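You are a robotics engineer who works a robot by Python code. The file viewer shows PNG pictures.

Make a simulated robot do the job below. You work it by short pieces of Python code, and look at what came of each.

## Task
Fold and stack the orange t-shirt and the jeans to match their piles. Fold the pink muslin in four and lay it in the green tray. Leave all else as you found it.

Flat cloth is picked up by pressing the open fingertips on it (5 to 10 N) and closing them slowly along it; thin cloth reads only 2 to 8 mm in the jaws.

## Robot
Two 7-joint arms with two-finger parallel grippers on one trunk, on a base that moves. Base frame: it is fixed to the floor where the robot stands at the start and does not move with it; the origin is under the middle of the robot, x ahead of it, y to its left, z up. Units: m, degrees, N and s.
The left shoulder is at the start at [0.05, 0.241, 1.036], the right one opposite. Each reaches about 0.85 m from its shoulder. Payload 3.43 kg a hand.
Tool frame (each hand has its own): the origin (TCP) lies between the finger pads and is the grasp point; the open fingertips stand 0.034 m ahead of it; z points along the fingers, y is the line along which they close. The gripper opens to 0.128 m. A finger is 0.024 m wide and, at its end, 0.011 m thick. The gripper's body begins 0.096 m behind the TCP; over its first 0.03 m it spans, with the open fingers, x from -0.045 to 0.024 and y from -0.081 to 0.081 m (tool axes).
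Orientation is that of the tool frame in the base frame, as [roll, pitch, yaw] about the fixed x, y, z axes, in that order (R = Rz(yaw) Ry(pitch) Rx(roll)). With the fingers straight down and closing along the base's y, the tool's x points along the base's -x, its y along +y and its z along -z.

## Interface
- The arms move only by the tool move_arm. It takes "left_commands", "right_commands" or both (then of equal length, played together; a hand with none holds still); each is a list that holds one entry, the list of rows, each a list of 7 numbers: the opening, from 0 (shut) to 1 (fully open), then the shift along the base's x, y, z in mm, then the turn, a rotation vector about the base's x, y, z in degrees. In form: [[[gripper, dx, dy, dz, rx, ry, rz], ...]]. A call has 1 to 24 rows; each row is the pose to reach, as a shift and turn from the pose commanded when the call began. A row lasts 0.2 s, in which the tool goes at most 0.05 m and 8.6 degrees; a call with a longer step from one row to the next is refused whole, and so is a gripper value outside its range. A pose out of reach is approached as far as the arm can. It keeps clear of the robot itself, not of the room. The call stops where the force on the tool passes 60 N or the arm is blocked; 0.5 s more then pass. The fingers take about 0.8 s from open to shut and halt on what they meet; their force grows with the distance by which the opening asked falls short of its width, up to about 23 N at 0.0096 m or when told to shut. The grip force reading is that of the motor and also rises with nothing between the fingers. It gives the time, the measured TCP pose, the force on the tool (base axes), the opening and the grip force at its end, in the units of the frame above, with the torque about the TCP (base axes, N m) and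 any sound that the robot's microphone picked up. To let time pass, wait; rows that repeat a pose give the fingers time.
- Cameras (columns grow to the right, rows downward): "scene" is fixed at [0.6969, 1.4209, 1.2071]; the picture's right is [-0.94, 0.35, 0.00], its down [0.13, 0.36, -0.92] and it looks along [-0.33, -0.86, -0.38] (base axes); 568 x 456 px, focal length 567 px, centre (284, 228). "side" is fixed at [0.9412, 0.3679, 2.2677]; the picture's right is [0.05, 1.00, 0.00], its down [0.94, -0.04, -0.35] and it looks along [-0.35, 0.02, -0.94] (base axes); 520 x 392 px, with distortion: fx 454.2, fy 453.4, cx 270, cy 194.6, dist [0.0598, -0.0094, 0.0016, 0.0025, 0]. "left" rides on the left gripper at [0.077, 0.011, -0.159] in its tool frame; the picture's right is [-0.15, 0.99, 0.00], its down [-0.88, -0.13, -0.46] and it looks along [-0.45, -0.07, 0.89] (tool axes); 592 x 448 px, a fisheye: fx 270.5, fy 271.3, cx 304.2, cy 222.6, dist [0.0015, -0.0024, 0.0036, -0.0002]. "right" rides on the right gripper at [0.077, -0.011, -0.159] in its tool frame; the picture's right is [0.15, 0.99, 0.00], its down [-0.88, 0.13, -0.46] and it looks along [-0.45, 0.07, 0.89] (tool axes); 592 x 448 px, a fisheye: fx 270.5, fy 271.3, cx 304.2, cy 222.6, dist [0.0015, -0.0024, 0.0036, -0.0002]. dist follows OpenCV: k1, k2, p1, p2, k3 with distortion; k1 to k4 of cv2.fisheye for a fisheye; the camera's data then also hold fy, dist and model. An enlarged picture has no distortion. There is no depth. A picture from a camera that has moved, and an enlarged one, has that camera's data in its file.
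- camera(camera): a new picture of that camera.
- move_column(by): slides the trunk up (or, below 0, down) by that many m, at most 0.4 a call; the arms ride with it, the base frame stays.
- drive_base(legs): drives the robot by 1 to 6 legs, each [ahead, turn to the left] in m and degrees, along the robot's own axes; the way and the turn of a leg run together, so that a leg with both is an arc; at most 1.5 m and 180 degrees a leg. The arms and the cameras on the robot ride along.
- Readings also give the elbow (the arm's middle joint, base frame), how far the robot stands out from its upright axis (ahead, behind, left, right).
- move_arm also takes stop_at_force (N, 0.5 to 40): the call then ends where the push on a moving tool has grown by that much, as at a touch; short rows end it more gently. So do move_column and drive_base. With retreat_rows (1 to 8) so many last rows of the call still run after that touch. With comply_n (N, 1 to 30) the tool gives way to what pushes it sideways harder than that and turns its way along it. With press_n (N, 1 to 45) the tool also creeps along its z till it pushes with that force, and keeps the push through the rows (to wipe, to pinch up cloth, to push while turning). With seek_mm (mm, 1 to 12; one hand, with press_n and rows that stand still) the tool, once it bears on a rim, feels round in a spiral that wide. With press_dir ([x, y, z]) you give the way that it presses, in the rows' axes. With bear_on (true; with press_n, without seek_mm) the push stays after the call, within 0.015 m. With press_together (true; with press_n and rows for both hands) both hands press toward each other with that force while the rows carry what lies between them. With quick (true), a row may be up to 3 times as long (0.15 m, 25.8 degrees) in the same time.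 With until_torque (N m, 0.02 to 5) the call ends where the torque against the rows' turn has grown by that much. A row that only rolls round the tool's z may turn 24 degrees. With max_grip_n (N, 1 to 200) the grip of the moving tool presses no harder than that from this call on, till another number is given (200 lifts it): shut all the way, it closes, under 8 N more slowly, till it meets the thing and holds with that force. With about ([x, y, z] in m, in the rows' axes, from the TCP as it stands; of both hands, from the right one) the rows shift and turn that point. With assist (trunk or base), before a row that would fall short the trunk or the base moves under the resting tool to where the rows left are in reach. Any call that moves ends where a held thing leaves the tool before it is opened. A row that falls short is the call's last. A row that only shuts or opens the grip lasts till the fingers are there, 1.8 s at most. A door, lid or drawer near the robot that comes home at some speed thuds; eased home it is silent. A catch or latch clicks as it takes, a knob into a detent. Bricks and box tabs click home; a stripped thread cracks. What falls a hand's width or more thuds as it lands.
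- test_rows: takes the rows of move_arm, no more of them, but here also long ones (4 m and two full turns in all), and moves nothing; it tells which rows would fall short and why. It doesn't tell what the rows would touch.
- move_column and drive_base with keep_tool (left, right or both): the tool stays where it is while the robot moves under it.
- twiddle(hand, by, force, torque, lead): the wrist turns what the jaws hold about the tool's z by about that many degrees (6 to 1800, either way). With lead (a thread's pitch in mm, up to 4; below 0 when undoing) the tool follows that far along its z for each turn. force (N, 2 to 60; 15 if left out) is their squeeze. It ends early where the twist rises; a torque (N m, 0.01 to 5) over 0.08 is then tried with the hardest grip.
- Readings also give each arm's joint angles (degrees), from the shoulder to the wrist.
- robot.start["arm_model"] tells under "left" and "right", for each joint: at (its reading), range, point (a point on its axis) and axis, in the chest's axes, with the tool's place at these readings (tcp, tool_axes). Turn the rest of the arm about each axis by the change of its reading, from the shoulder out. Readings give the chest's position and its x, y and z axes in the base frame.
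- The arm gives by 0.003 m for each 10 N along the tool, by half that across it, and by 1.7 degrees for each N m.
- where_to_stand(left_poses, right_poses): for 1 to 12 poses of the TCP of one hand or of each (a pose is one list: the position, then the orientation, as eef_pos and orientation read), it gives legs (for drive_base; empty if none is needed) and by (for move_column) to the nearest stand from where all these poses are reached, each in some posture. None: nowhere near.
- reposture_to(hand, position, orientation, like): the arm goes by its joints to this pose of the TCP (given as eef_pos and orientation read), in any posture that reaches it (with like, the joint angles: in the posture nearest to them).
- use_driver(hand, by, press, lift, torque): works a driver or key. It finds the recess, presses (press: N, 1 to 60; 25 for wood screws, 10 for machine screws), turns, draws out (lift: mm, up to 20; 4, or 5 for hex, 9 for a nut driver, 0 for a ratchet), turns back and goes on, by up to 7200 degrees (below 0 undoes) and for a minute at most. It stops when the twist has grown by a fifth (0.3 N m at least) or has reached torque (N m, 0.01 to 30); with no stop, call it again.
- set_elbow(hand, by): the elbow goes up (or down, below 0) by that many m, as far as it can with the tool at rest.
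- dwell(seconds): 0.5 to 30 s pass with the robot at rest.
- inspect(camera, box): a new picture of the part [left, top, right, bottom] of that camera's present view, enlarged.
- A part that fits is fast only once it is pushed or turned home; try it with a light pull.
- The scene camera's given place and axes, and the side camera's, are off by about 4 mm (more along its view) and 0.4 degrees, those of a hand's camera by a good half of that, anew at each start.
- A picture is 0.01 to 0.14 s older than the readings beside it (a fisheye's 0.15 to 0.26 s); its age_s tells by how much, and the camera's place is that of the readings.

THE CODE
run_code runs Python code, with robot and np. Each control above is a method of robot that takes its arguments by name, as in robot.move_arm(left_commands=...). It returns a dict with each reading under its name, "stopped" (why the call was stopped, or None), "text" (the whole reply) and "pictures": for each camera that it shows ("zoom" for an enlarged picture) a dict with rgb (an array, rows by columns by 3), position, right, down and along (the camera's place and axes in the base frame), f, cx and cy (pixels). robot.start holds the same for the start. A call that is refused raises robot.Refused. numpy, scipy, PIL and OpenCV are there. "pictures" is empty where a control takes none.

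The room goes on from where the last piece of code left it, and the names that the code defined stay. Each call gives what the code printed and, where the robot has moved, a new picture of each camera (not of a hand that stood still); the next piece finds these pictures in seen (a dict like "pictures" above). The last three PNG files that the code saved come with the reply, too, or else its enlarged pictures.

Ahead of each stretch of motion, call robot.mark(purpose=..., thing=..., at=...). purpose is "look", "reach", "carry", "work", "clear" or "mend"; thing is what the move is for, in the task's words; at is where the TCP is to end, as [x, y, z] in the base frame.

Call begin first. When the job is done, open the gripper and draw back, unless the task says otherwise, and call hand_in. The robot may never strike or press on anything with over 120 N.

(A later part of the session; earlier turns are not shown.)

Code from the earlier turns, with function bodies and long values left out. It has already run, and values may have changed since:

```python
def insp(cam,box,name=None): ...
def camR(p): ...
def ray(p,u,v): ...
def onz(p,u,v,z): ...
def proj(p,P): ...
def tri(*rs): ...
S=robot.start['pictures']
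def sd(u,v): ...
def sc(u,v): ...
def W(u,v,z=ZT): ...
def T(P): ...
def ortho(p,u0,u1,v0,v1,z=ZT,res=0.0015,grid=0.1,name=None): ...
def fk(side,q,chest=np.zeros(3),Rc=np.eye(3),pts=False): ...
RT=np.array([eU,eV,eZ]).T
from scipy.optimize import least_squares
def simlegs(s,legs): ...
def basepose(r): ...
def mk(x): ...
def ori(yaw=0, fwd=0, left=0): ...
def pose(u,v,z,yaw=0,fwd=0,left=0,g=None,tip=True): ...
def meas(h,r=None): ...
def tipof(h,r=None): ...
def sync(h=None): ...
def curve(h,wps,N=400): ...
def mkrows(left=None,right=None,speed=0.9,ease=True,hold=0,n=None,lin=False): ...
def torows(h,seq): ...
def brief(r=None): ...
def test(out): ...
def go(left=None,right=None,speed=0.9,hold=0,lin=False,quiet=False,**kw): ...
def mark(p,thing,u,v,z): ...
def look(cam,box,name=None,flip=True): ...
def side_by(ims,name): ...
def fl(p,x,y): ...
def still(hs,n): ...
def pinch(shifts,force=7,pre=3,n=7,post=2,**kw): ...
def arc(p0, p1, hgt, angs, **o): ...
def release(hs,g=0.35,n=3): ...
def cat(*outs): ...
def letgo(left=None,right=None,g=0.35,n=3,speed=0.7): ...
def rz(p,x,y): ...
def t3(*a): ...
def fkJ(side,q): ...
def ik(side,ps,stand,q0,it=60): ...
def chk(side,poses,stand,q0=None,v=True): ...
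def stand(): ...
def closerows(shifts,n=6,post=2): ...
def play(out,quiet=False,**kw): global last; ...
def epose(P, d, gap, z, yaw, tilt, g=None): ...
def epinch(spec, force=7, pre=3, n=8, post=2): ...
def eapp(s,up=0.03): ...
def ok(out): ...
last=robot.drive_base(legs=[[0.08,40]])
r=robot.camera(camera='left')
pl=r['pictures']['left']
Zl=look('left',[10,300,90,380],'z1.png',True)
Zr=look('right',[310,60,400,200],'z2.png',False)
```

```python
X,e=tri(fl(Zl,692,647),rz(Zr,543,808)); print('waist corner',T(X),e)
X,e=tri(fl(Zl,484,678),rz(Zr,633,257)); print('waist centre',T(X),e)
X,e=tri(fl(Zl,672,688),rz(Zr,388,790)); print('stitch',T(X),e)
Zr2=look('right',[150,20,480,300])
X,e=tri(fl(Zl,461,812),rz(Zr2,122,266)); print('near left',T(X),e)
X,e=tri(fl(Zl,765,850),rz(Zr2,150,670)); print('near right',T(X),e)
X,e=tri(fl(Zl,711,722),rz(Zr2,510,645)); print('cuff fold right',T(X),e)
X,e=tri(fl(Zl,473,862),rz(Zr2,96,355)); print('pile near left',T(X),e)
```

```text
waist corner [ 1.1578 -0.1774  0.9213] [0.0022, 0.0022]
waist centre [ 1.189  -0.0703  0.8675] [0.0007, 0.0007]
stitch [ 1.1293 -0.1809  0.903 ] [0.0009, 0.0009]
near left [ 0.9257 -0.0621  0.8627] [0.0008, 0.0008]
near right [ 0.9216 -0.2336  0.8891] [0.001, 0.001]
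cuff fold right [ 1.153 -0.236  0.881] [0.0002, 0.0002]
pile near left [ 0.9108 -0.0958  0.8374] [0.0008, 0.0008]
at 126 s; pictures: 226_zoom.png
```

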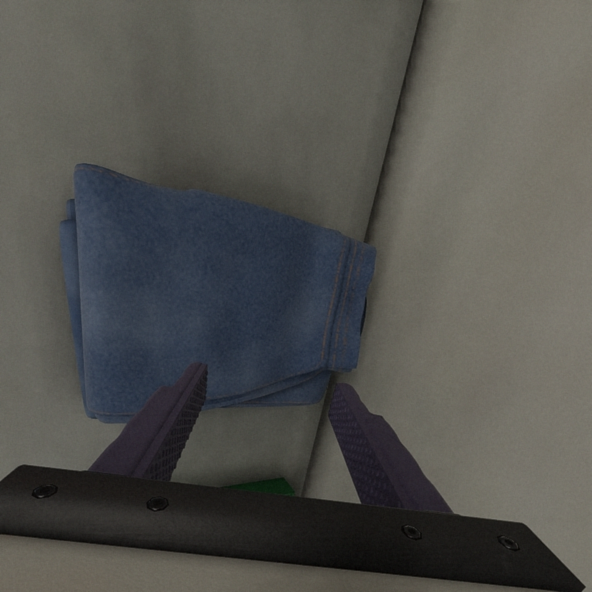

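```python
mark('work','the jeans',1.125,-0.168,0.895)
play(ok(mkrows(None,[pose(1.10,-0.168,0.945,yaw=-90,fwd=40,g=0.05),pose(1.135,-0.168,0.905,yaw=-90,fwd=45,g=0.02)],speed=0.7)),quiet=True)
play(ok(mkrows(None,[pose(1.152,-0.168,0.868,yaw=-90,fwd=46)],speed=0.2)),stop_at_force=9)
Zl=look('left',[10,300,90,380],'z1.png',True)
mark('clear','the jeans',0.80,-0.12,1.0)
play(ok(mkrows(None,[pose(1.135,-0.168,0.93,yaw=-90,fwd=44),pose(0.98,-0.17,0.99,yaw=-90,fwd=25,g=0.4)],speed=0.8)))
Zl=look('left',[10,300,90,380],'z2.png',True); Zr=look('right',[200,20,480,260],'z3.png',False)
```

```text
every row is in reach
every row is in reach
t=129.5 stopped=stopped in row 5 (right hand): the force on the tool changed by as much as was asked; the commanded pose now lies on the row's line, as far along as the tool got
 l tip [0.2945 0.2213 0.9496] z[-0.  0. -1.] y[-0.64  0.77  0.  ] F [-1.6  1.  -2.9] open 0.0902 gf 0.1 q [ 116   68  -82  119  116 -112   58] elb [0.03 0.29 1.1 ]
 r tip [ 1.148  -0.1674  0.8788] z[ 0.72 -0.   -0.69] y[ 0.69 -0.    0.72] F [-1.1 -1.6  4.1] open 0.0010 gf 0.1 q [ 105   38 -120   46 -105   53  -32] elb [ 0.72 -0.36  1.09]
 base [ 0.2264 -0.2228 39.1952] chest z 1.037
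right joints allow a turn about the tool's z of: [210.0, -140.0]
stopped in row 5 (right hand): the force on the tool changed by as much as was asked; the commanded pose now lies on the row's line, as far along as the tool got
every row is in reach
t=131.5 stopped=None
 l tip [0.295  0.2214 0.9497] z[-0.  0. -1.] y[-0.64  0.77  0.01] F [-0.7  1.4 -2.5] open 0.0902 gf 0.1 q [ 116   68  -82  119  116 -112   58] elb [0.03 0.29 1.1 ]
 r tip [ 0.9799 -0.1704  0.9874] z[ 0.42 -0.   -0.91] y[0.91 0.01 0.42] F [-0.3  0.3 -0.1] open 0.0512 gf 0.1 q [ 125   44 -113   66  -90   89  -33] elb [ 0.7  -0.41  1.16]
 base [ 0.2269 -0.2228 39.1952] chest z 1.037
right joints allow a turn about the tool's z of: [200.0, -130.0]
at 131 s; pictures: scene, right, side, z1.png, z2.png, z3.png
```

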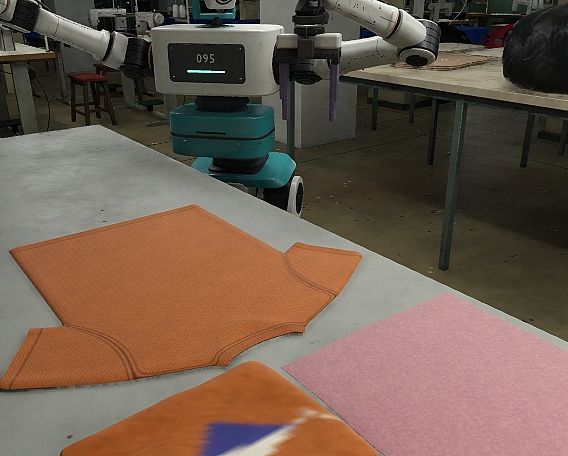

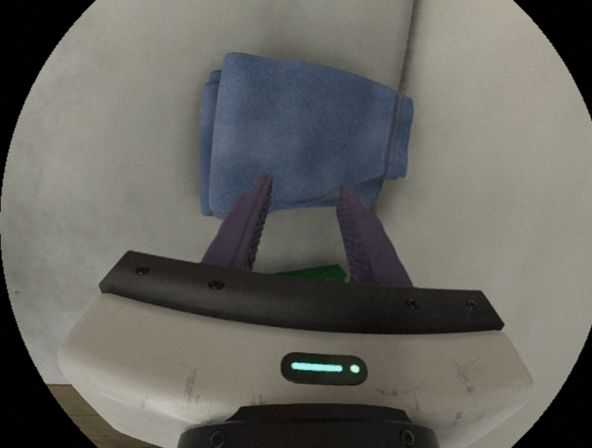

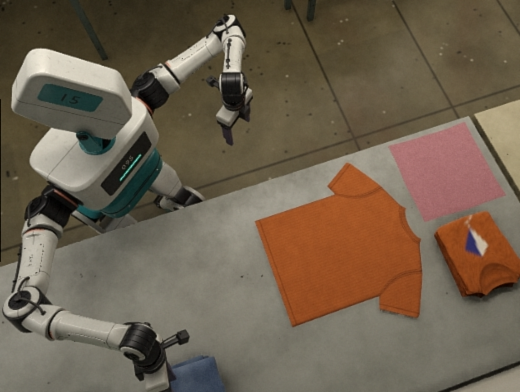

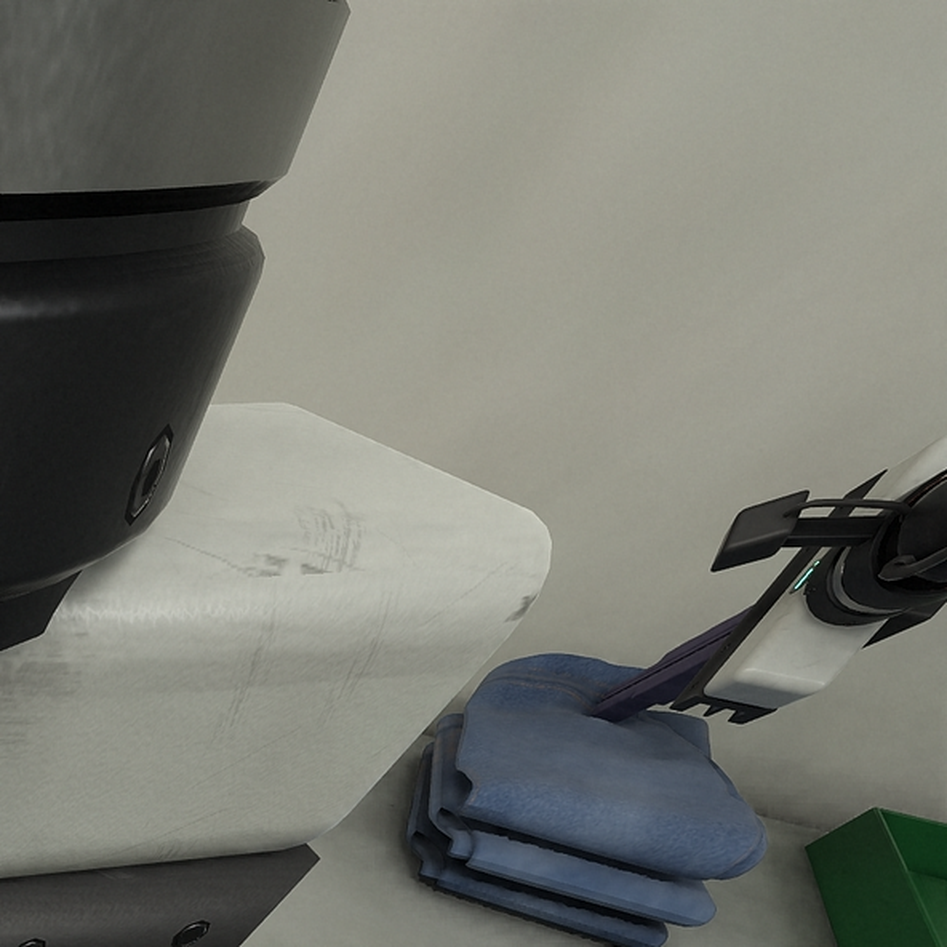

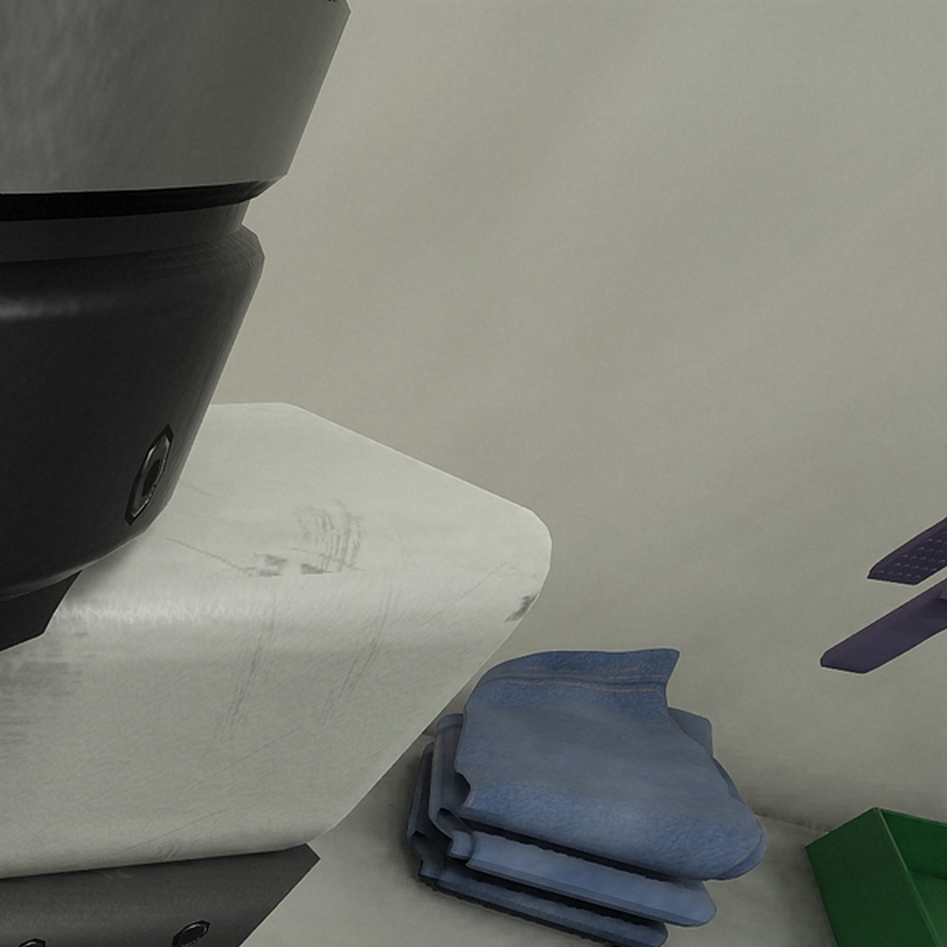

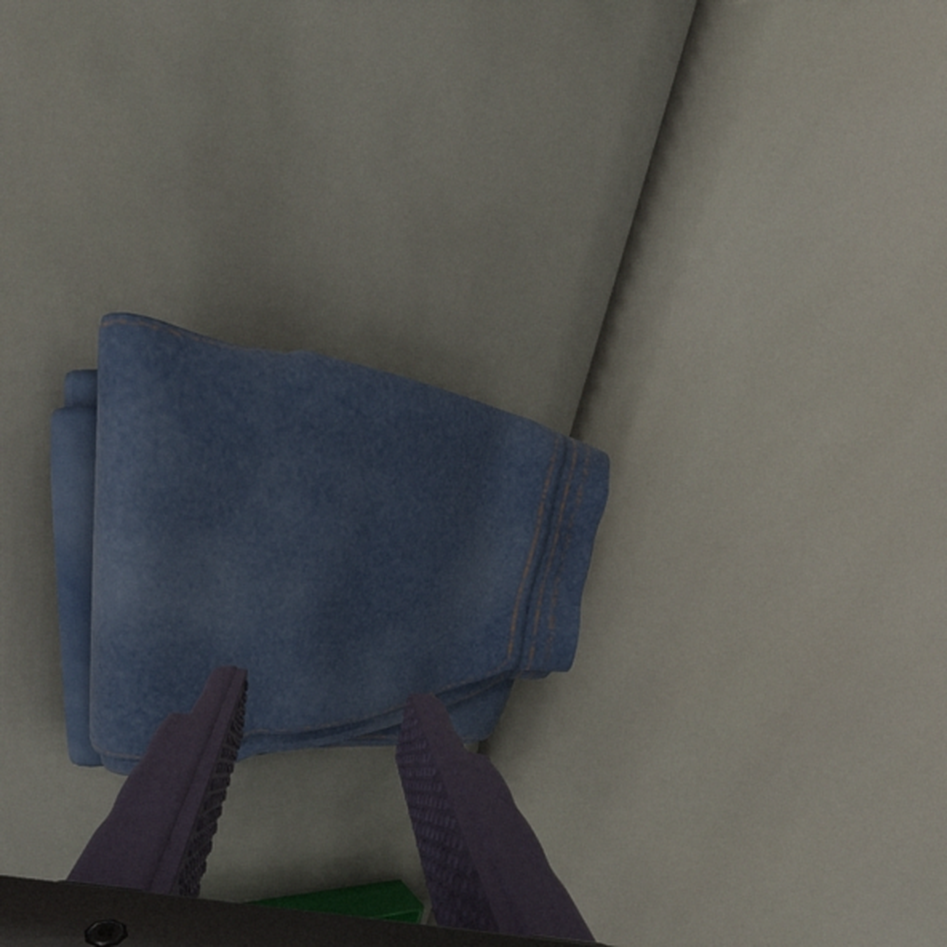

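```python
Zs=look('side',[245,110,520,335]); ortho(Zs,0.42,1.08,0.14,1.06,z=0.805,res=0.0007,grid=0.05,name='o1.png')
Zp=look('side',[425,200,520,305]); ortho(Zp,0.74,1.08,0.68,1.0,z=0.836,res=0.0005,grid=0.02,name='o2.png')
def rel(x,y,z,yaw=0,g=None,**k):
    u,v,h=basepose(last); c,s=np.cos(np.radians(h)),np.sin(np.radians(h))
    return pose(u+c*x-s*y,v+s*x+c*y,z,yaw=yaw+h,g=g,**k)
mark('reach','the orange t-shirt',0.58,0.195,0.96)
play(ok(mkrows(None,[pose(0.80,-0.18,0.97,yaw=-115,fwd=8),rel(0.335,-0.225,0.94,yaw=-180,g=0.04/.128)])),quiet=True)
s0=basepose(last); goal=np.array([0.248,0.42,0])
def mk(x): return [[0.02,x[0]],[x[1],0],[0.11,x[2]]]
sol=least_squares(lambda x:(simlegs(s0,mk(x))-goal)*[1,1,.01],[55,.55,-95]); legs=[[float(a),float(b)] for a,b in mk(sol.x)]
print(s0,legs)
last=robot.drive_base(legs=legs); sync(); brief()
```

```text
every row is in reach
[ 0.227  -0.2227 39.1952] [[0.02, 56.19642082091428], [0.5551755673326193, 0.0], [0.11, -95.39158829700435]]
t=143.6 stopped=None
 l tip [0.5873 0.714  0.9495] z[ 0.    0.01 -1.  ] y[0.   1.   0.01] F [ 1.5  2.2 -2. ] open 0.0902 gf 0.1 q [ 116   68  -82  120  115 -112   58] elb [0.43 0.94 1.1 ]
 r tip [0.583  0.1878 0.9394] z[ 0.    0.01 -1.  ] y[-0.02 -1.   -0.01] F [-0.1  1.   0.5] open 0.0412 gf 0.0 q [ 138   55 -110  122  -57   94   63] elb [ 0.43 -0.07  1.18]
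 base [ 0.2504  0.417  -0.6956] chest z 1.038
at 144 s; pictures: scene, right, left, side, o1.png, o2.png
```

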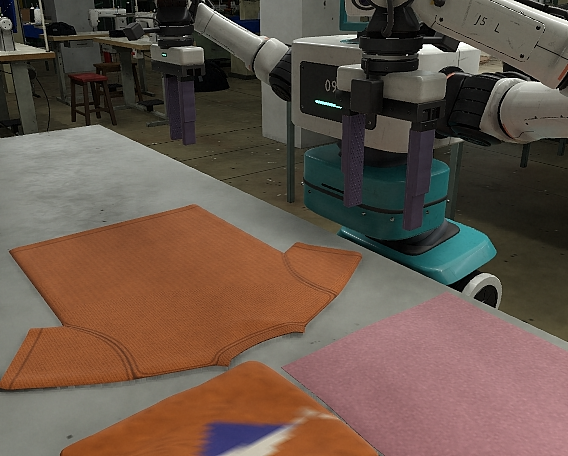

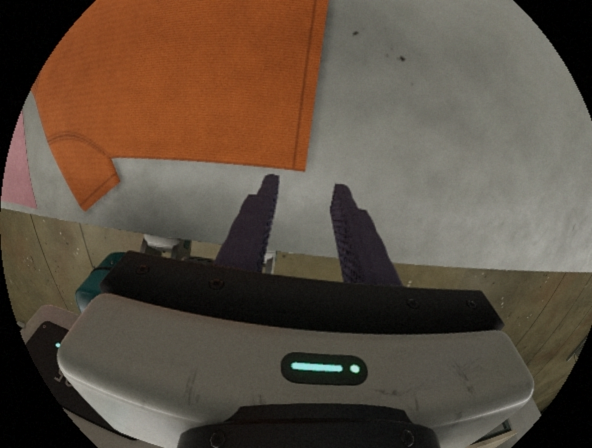

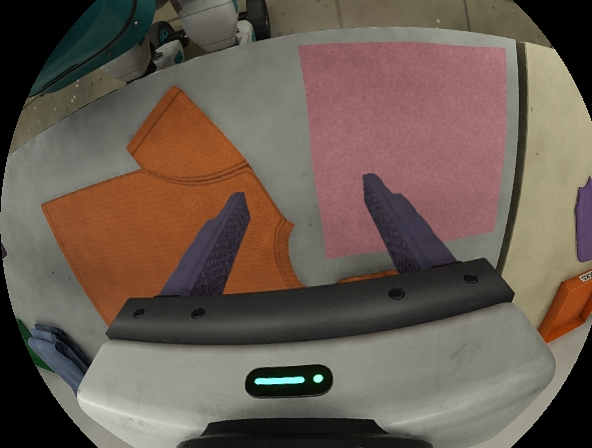

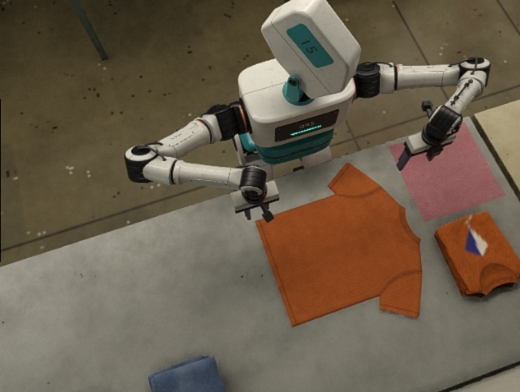

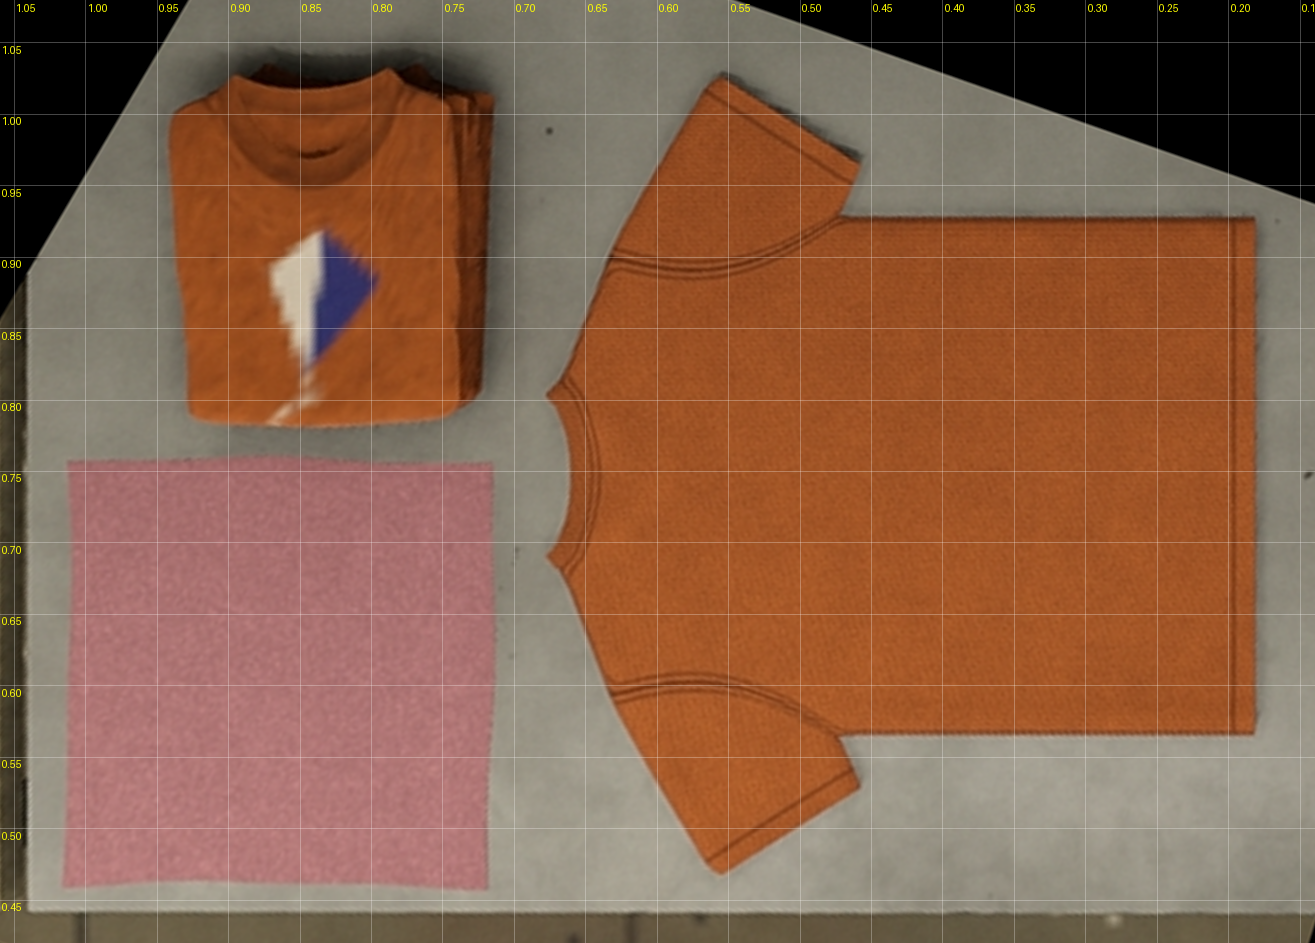

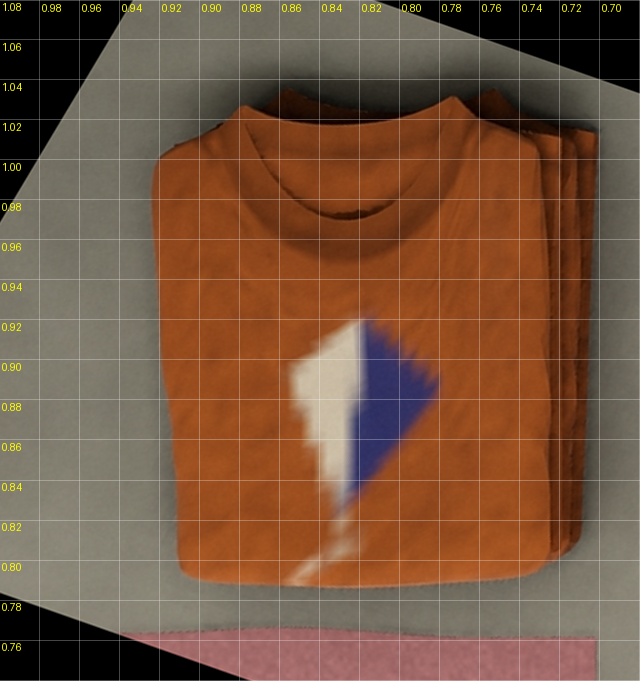

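```python
Zl=look('left',[100,30,520,290]); Zr=look('right',[200,60,400,220])
side_by([ortho(Zl,0.42,0.80,0.40,1.06,z=0.803,res=0.0006,grid=0.05),ortho(Zr,0.42,0.80,0.12,0.3,z=0.805,res=0.0006,grid=0.02)],'o1.png')
Zs=look('scene',[150,190,380,340],'z1.png')
```

```text
at 144 s; pictures: o1.png, z1.png
```

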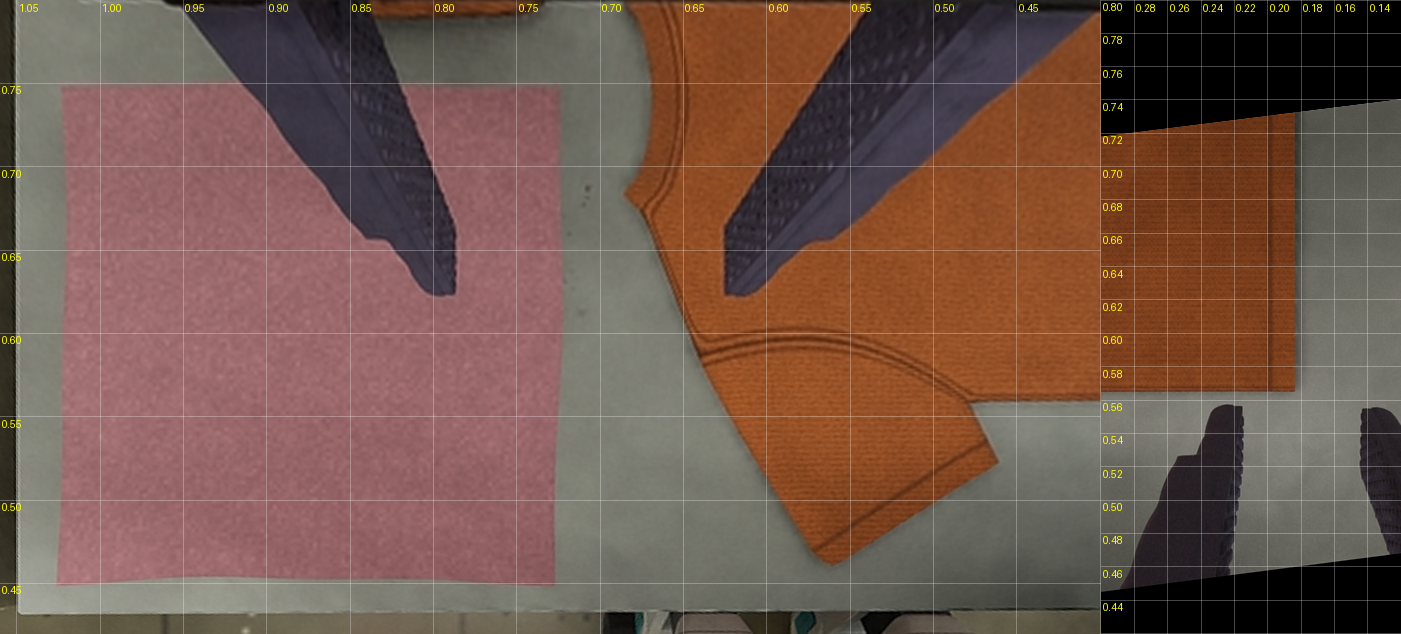

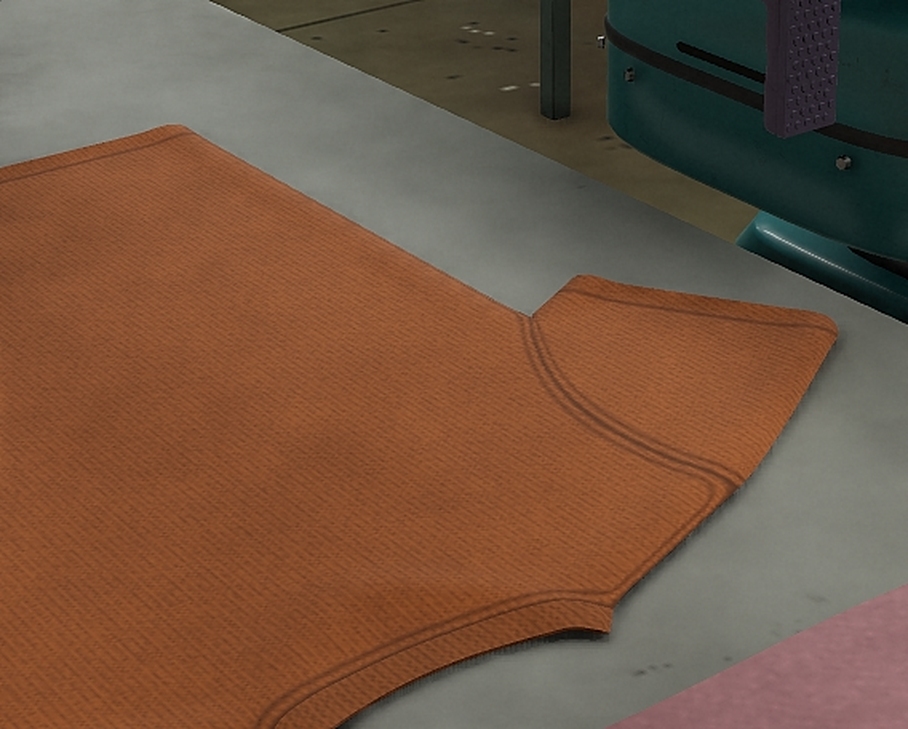

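```python
def zt(fwd): return 0.8045+0.012*abs(np.sin(np.radians(fwd)))
mark('reach','the orange t-shirt',0.487,0.551,0.84)
wl=[pose(0.483,0.556,0.85,fwd=-10,g=0.042/.128),pose(0.481,0.551,zt(10),fwd=-10)]
wr=[pose(0.575,0.197,0.85,yaw=-180,g=0.035/.128),pose(0.575,0.197,zt(0),yaw=-180)]
out=ok(mkrows(wl,wr,speed=0.85))
chk('left',[wl[1],pose(0.63,0.551,0.94,fwd=-10),pose(0.788,0.551,0.82,fwd=-12)],stand()); chk('right',[wr[1],pose(0.64,0.21,0.86,yaw=-180,fwd=-12),pose(0.70,0.21,0.82,yaw=-180,fwd=-25)],stand())
play(out,quiet=True)
play(still(['left','right'],4),press_n=7)
a=look('left',[220,90,400,270],'z1.png',False); b=look('right',[220,90,400,270],'z2.png',False)
```

```text
every row is in reach
   l [107  43 -98 139 111 -82  94] err 0 margin 5 [0.54 0.85 1.1 ]
   l [ 125   34 -105  100  129  -96   64] err 0 margin 19 [0.53 0.81 1.19]
   l [ 105   16 -110   58  118  -94   39] err 0 margin 21 [0.6  0.72 1.11]
   r [ 116   58 -111  133  -79   82   71] err 0 margin 11 [ 0.46 -0.08  1.11]
   r [ 119   43 -111  103  -60   91   55] err 0 margin 24 [ 0.51 -0.02  1.15]
   r [ 109   27 -118   72  -53   98   37] err 0 margin 17 [0.57 0.05 1.12]
t=146.9 stopped=None
 l tip [0.4807 0.551  0.8042] z[-0.17 -0.   -0.99] y[ 0.  1. -0.] F [1.9 1.3 7.6] open 0.0404 gf 0.0 q [102  43 -94 140 109 -85  96] elb [0.54 0.85 1.09]
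 r tip [0.5751 0.1973 0.8017] z[ 0.  0. -1.] y[-0. -1. -0.] F [-0.3 -0.5  6.4] open 0.0350 gf 0.0 q [ 124   56 -120  133  -77   77   70] elb [ 0.46 -0.07  1.14]
 base [ 0.25    0.4171 -0.7137] chest z 1.037
left joints allow a turn about the tool's z of: [270.0, -80.0]
right joints allow a turn about the tool's z of: [110.0, -240.0]
at 147 s; pictures: scene, right, left, side, z1.png, z2.png
```

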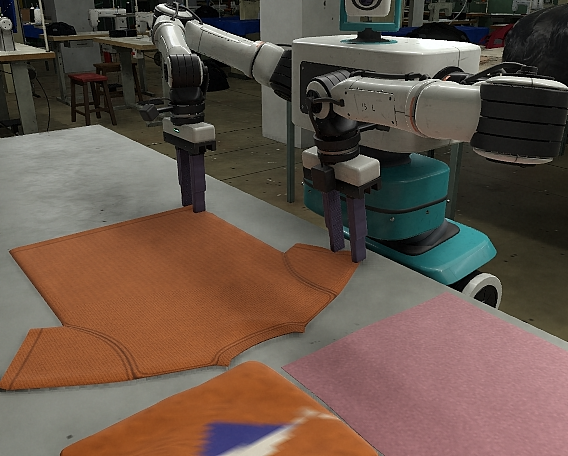

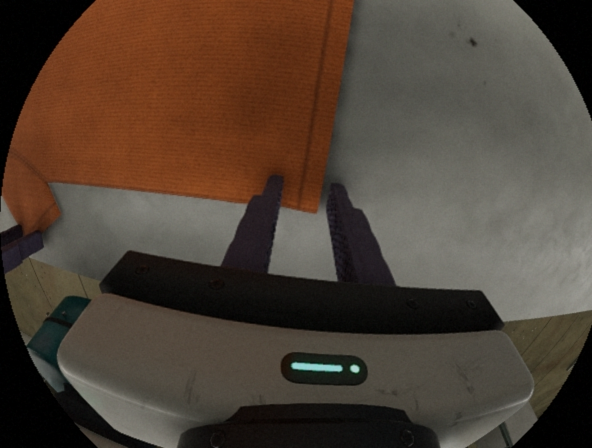

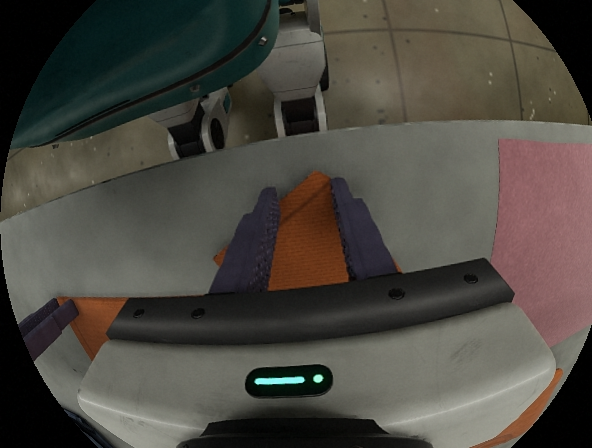

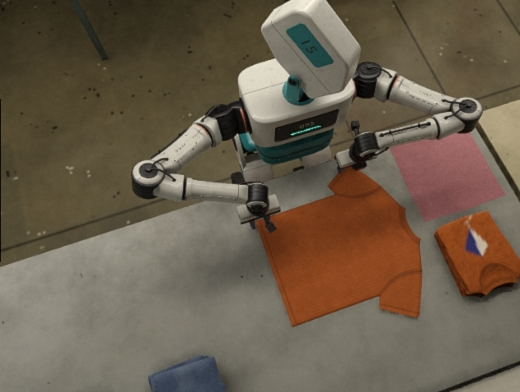

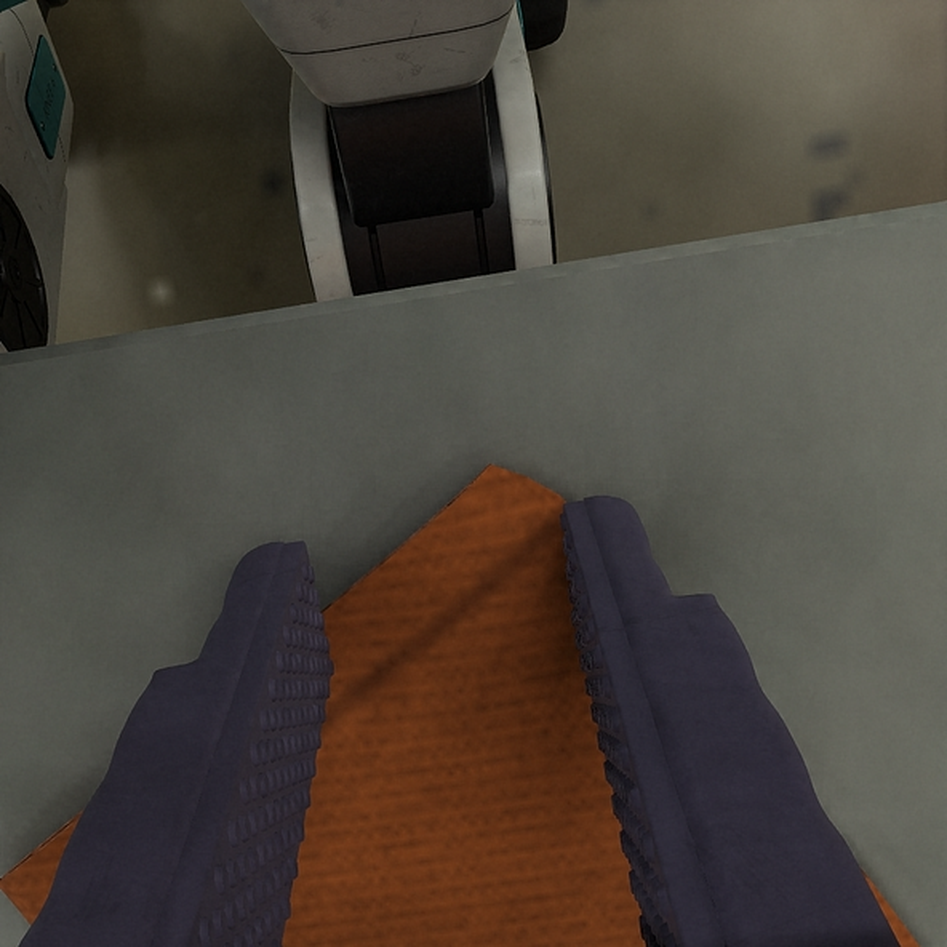

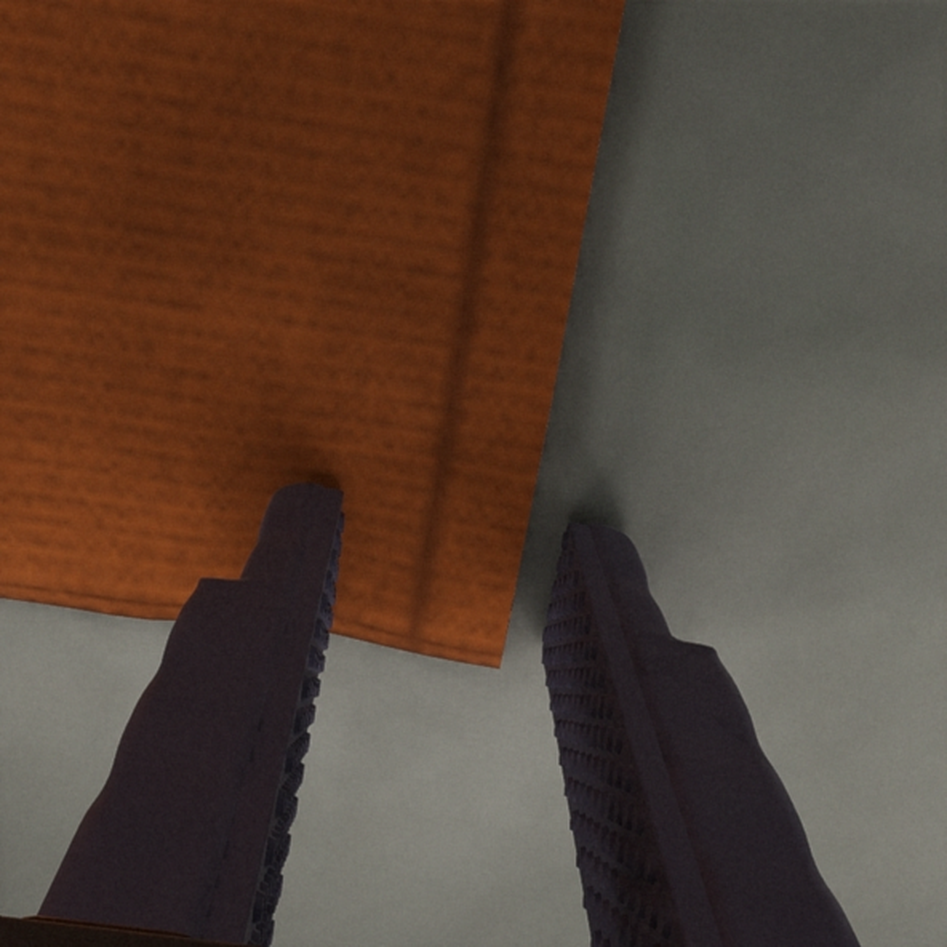

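```python
pinch({'left':(0,0),'right':(0,0.014)},force=7,pre=0,n=7,post=3)
a=look('left',[220,90,400,270],'z1.png',False); b=look('right',[220,90,400,270],'z2.png',False)
assert last['left_opening']>0.0015 and last['right_opening']>0.0015
mark('work','the orange t-shirt',0.79,0.551,0.85)
an=[20,45,70,95,120,145]
wl=arc((0.481,0.551,0.804),(0.785,0.551,0.82),0.128,an,fwd=lambda a:-10-2*a/180)
wr=arc((0.575,0.211,0.802),(0.70,0.211,0.818),0.052,an,yaw=-180,fwd=lambda a:-25*a/180)
play(ok(mkrows(wl,wr,speed=0.55)))
Zs=look('scene',[60,130,380,370],'z3.png')
```

```text
t=149.1 stopped=None
 l tip [0.4806 0.5494 0.8042] z[-0.17 -0.   -0.99] y[-0.  1. -0.] F [-1.4  0.9  7.5] open 0.0038 gf 22.6 q [102  42 -94 139 109 -85  96] elb [0.54 0.85 1.09]
 r tip [0.5751 0.2106 0.8017] z[ 0.  0. -1.] y[-0. -1. -0.] F [-1.6 -1.7  8. ] open 0.0050 gf 4.0 q [ 123   53 -119  132  -76   76   72] elb [ 0.47 -0.06  1.14]
 base [ 0.2498  0.4169 -0.7137] chest z 1.037
left joints allow a turn about the tool's z of: [270.0, -80.0]
right joints allow a turn about the tool's z of: [100.0, -240.0]
every row is in reach
t=152.4 stopped=None
 l tip [0.7577 0.5527 0.8921] z[-0.2   0.   -0.98] y[ 0.  1. -0.] F [ 0.   1.5 -0.2] open 0.0036 gf 22.2 q [ 106   22  -95   66  112 -105   47] elb [0.59 0.75 1.12]
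 r tip [0.6885 0.2113 0.8478] z[-0.34 -0.   -0.94] y[-0. -1.  0.] F [-0.3 -0.3  1.5] open 0.0050 gf 3.5 q [ 113   32 -115   81  -55   96   43] elb [0.55 0.02 1.14]
 base [ 0.2504  0.417  -0.7082] chest z 1.038
left joints allow a turn about the tool's z of: [220.0, -130.0]
right joints allow a turn about the tool's z of: [140.0, -220.0]
at 152 s; pictures: scene, right, left, side, z1.png, z2.png, z3.png
```

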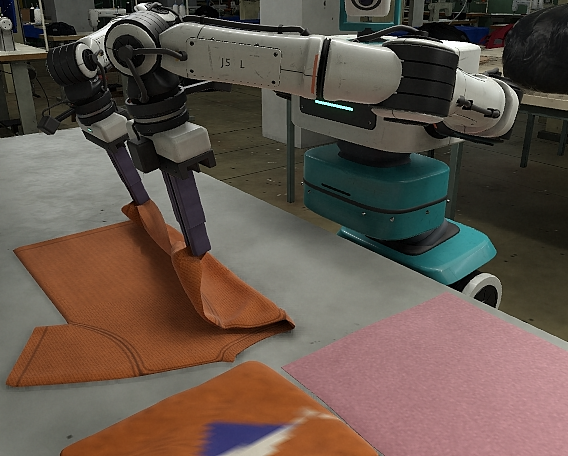

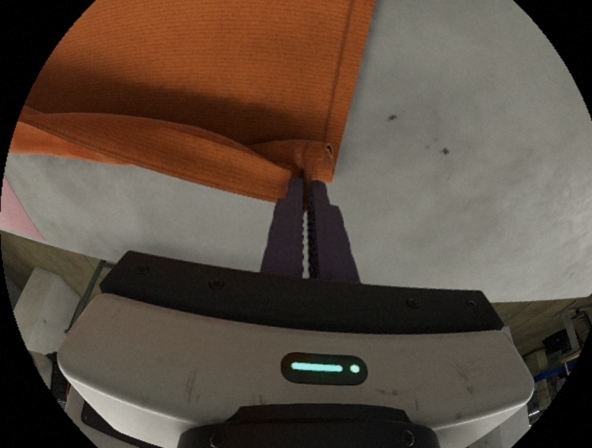

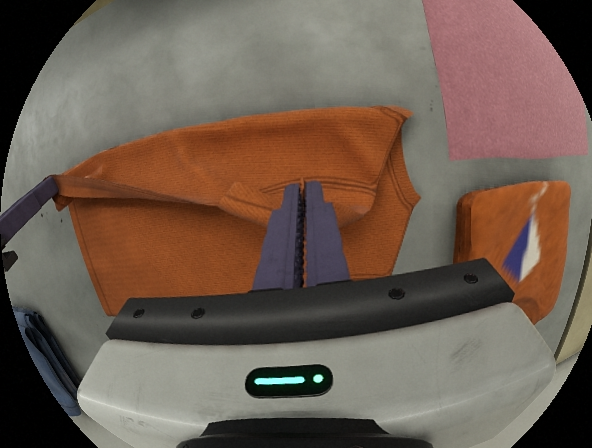

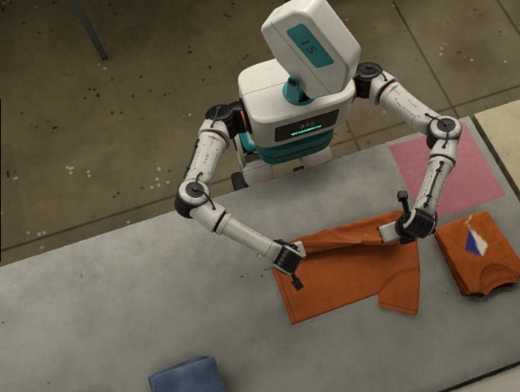

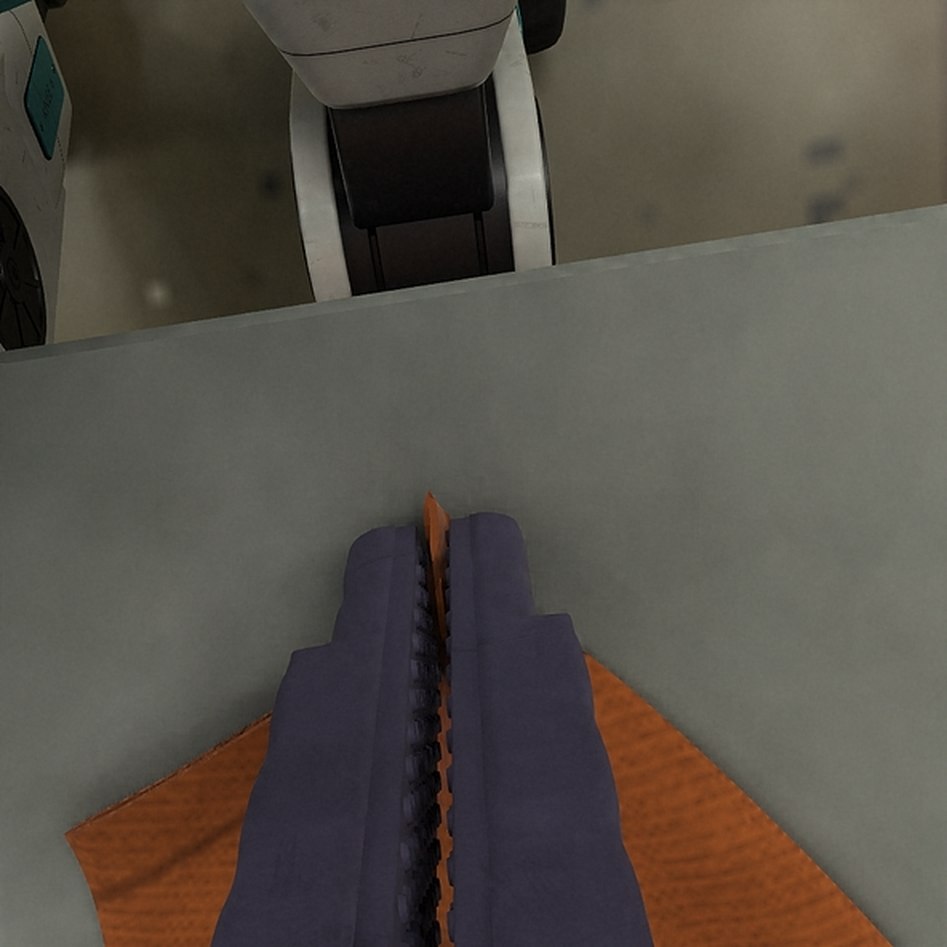

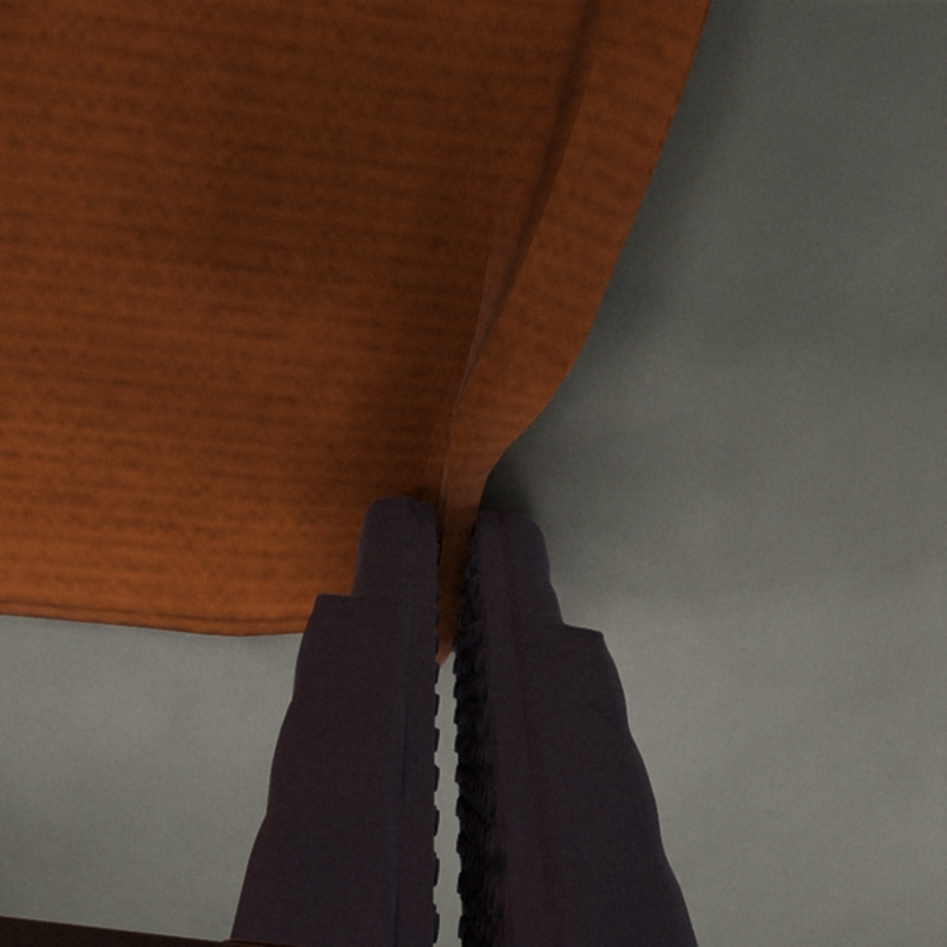

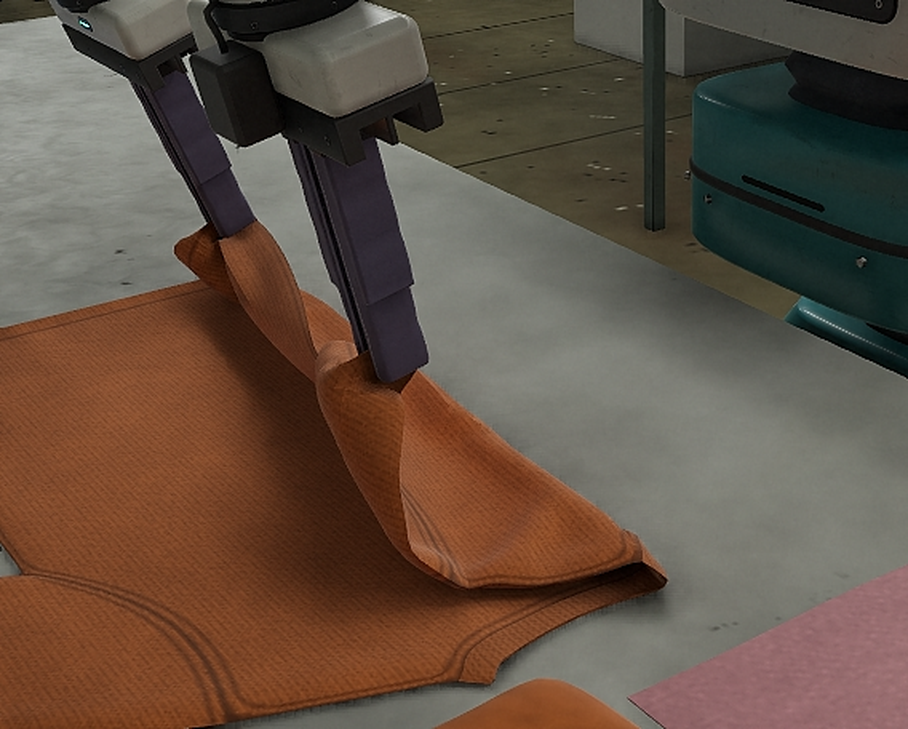

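```python
def sidecorr(p):
    q=dict(p); q['position']=np.array(p['position'])+RT@np.array([-0.006,0.005,0]); return q
def top(u0,u1,v0,v1,z=0.808,res=0.0006,name='o1.png',grid=0.05):
    c=proj(S['side'],[W(u,v,z) for u in (u0,u1) for v in (v0,v1)])
    box=[int(max(0,c[:,0].min())),int(max(0,c[:,1].min())),int(min(520,c[:,0].max())),int(min(392,c[:,1].max()))]
    return ortho(sidecorr(insp('side',box)),u0,u1,v0,v1,z=z,res=res,grid=grid,name=name)
top(0.55,1.06,0.12,0.76)
a=look('left',[50,80,440,300],'z1.png',True); b=look('right',[0,60,400,250],'z2.png',False)
```

```text
at 152 s; pictures: o1.png, z1.png, z2.png
```

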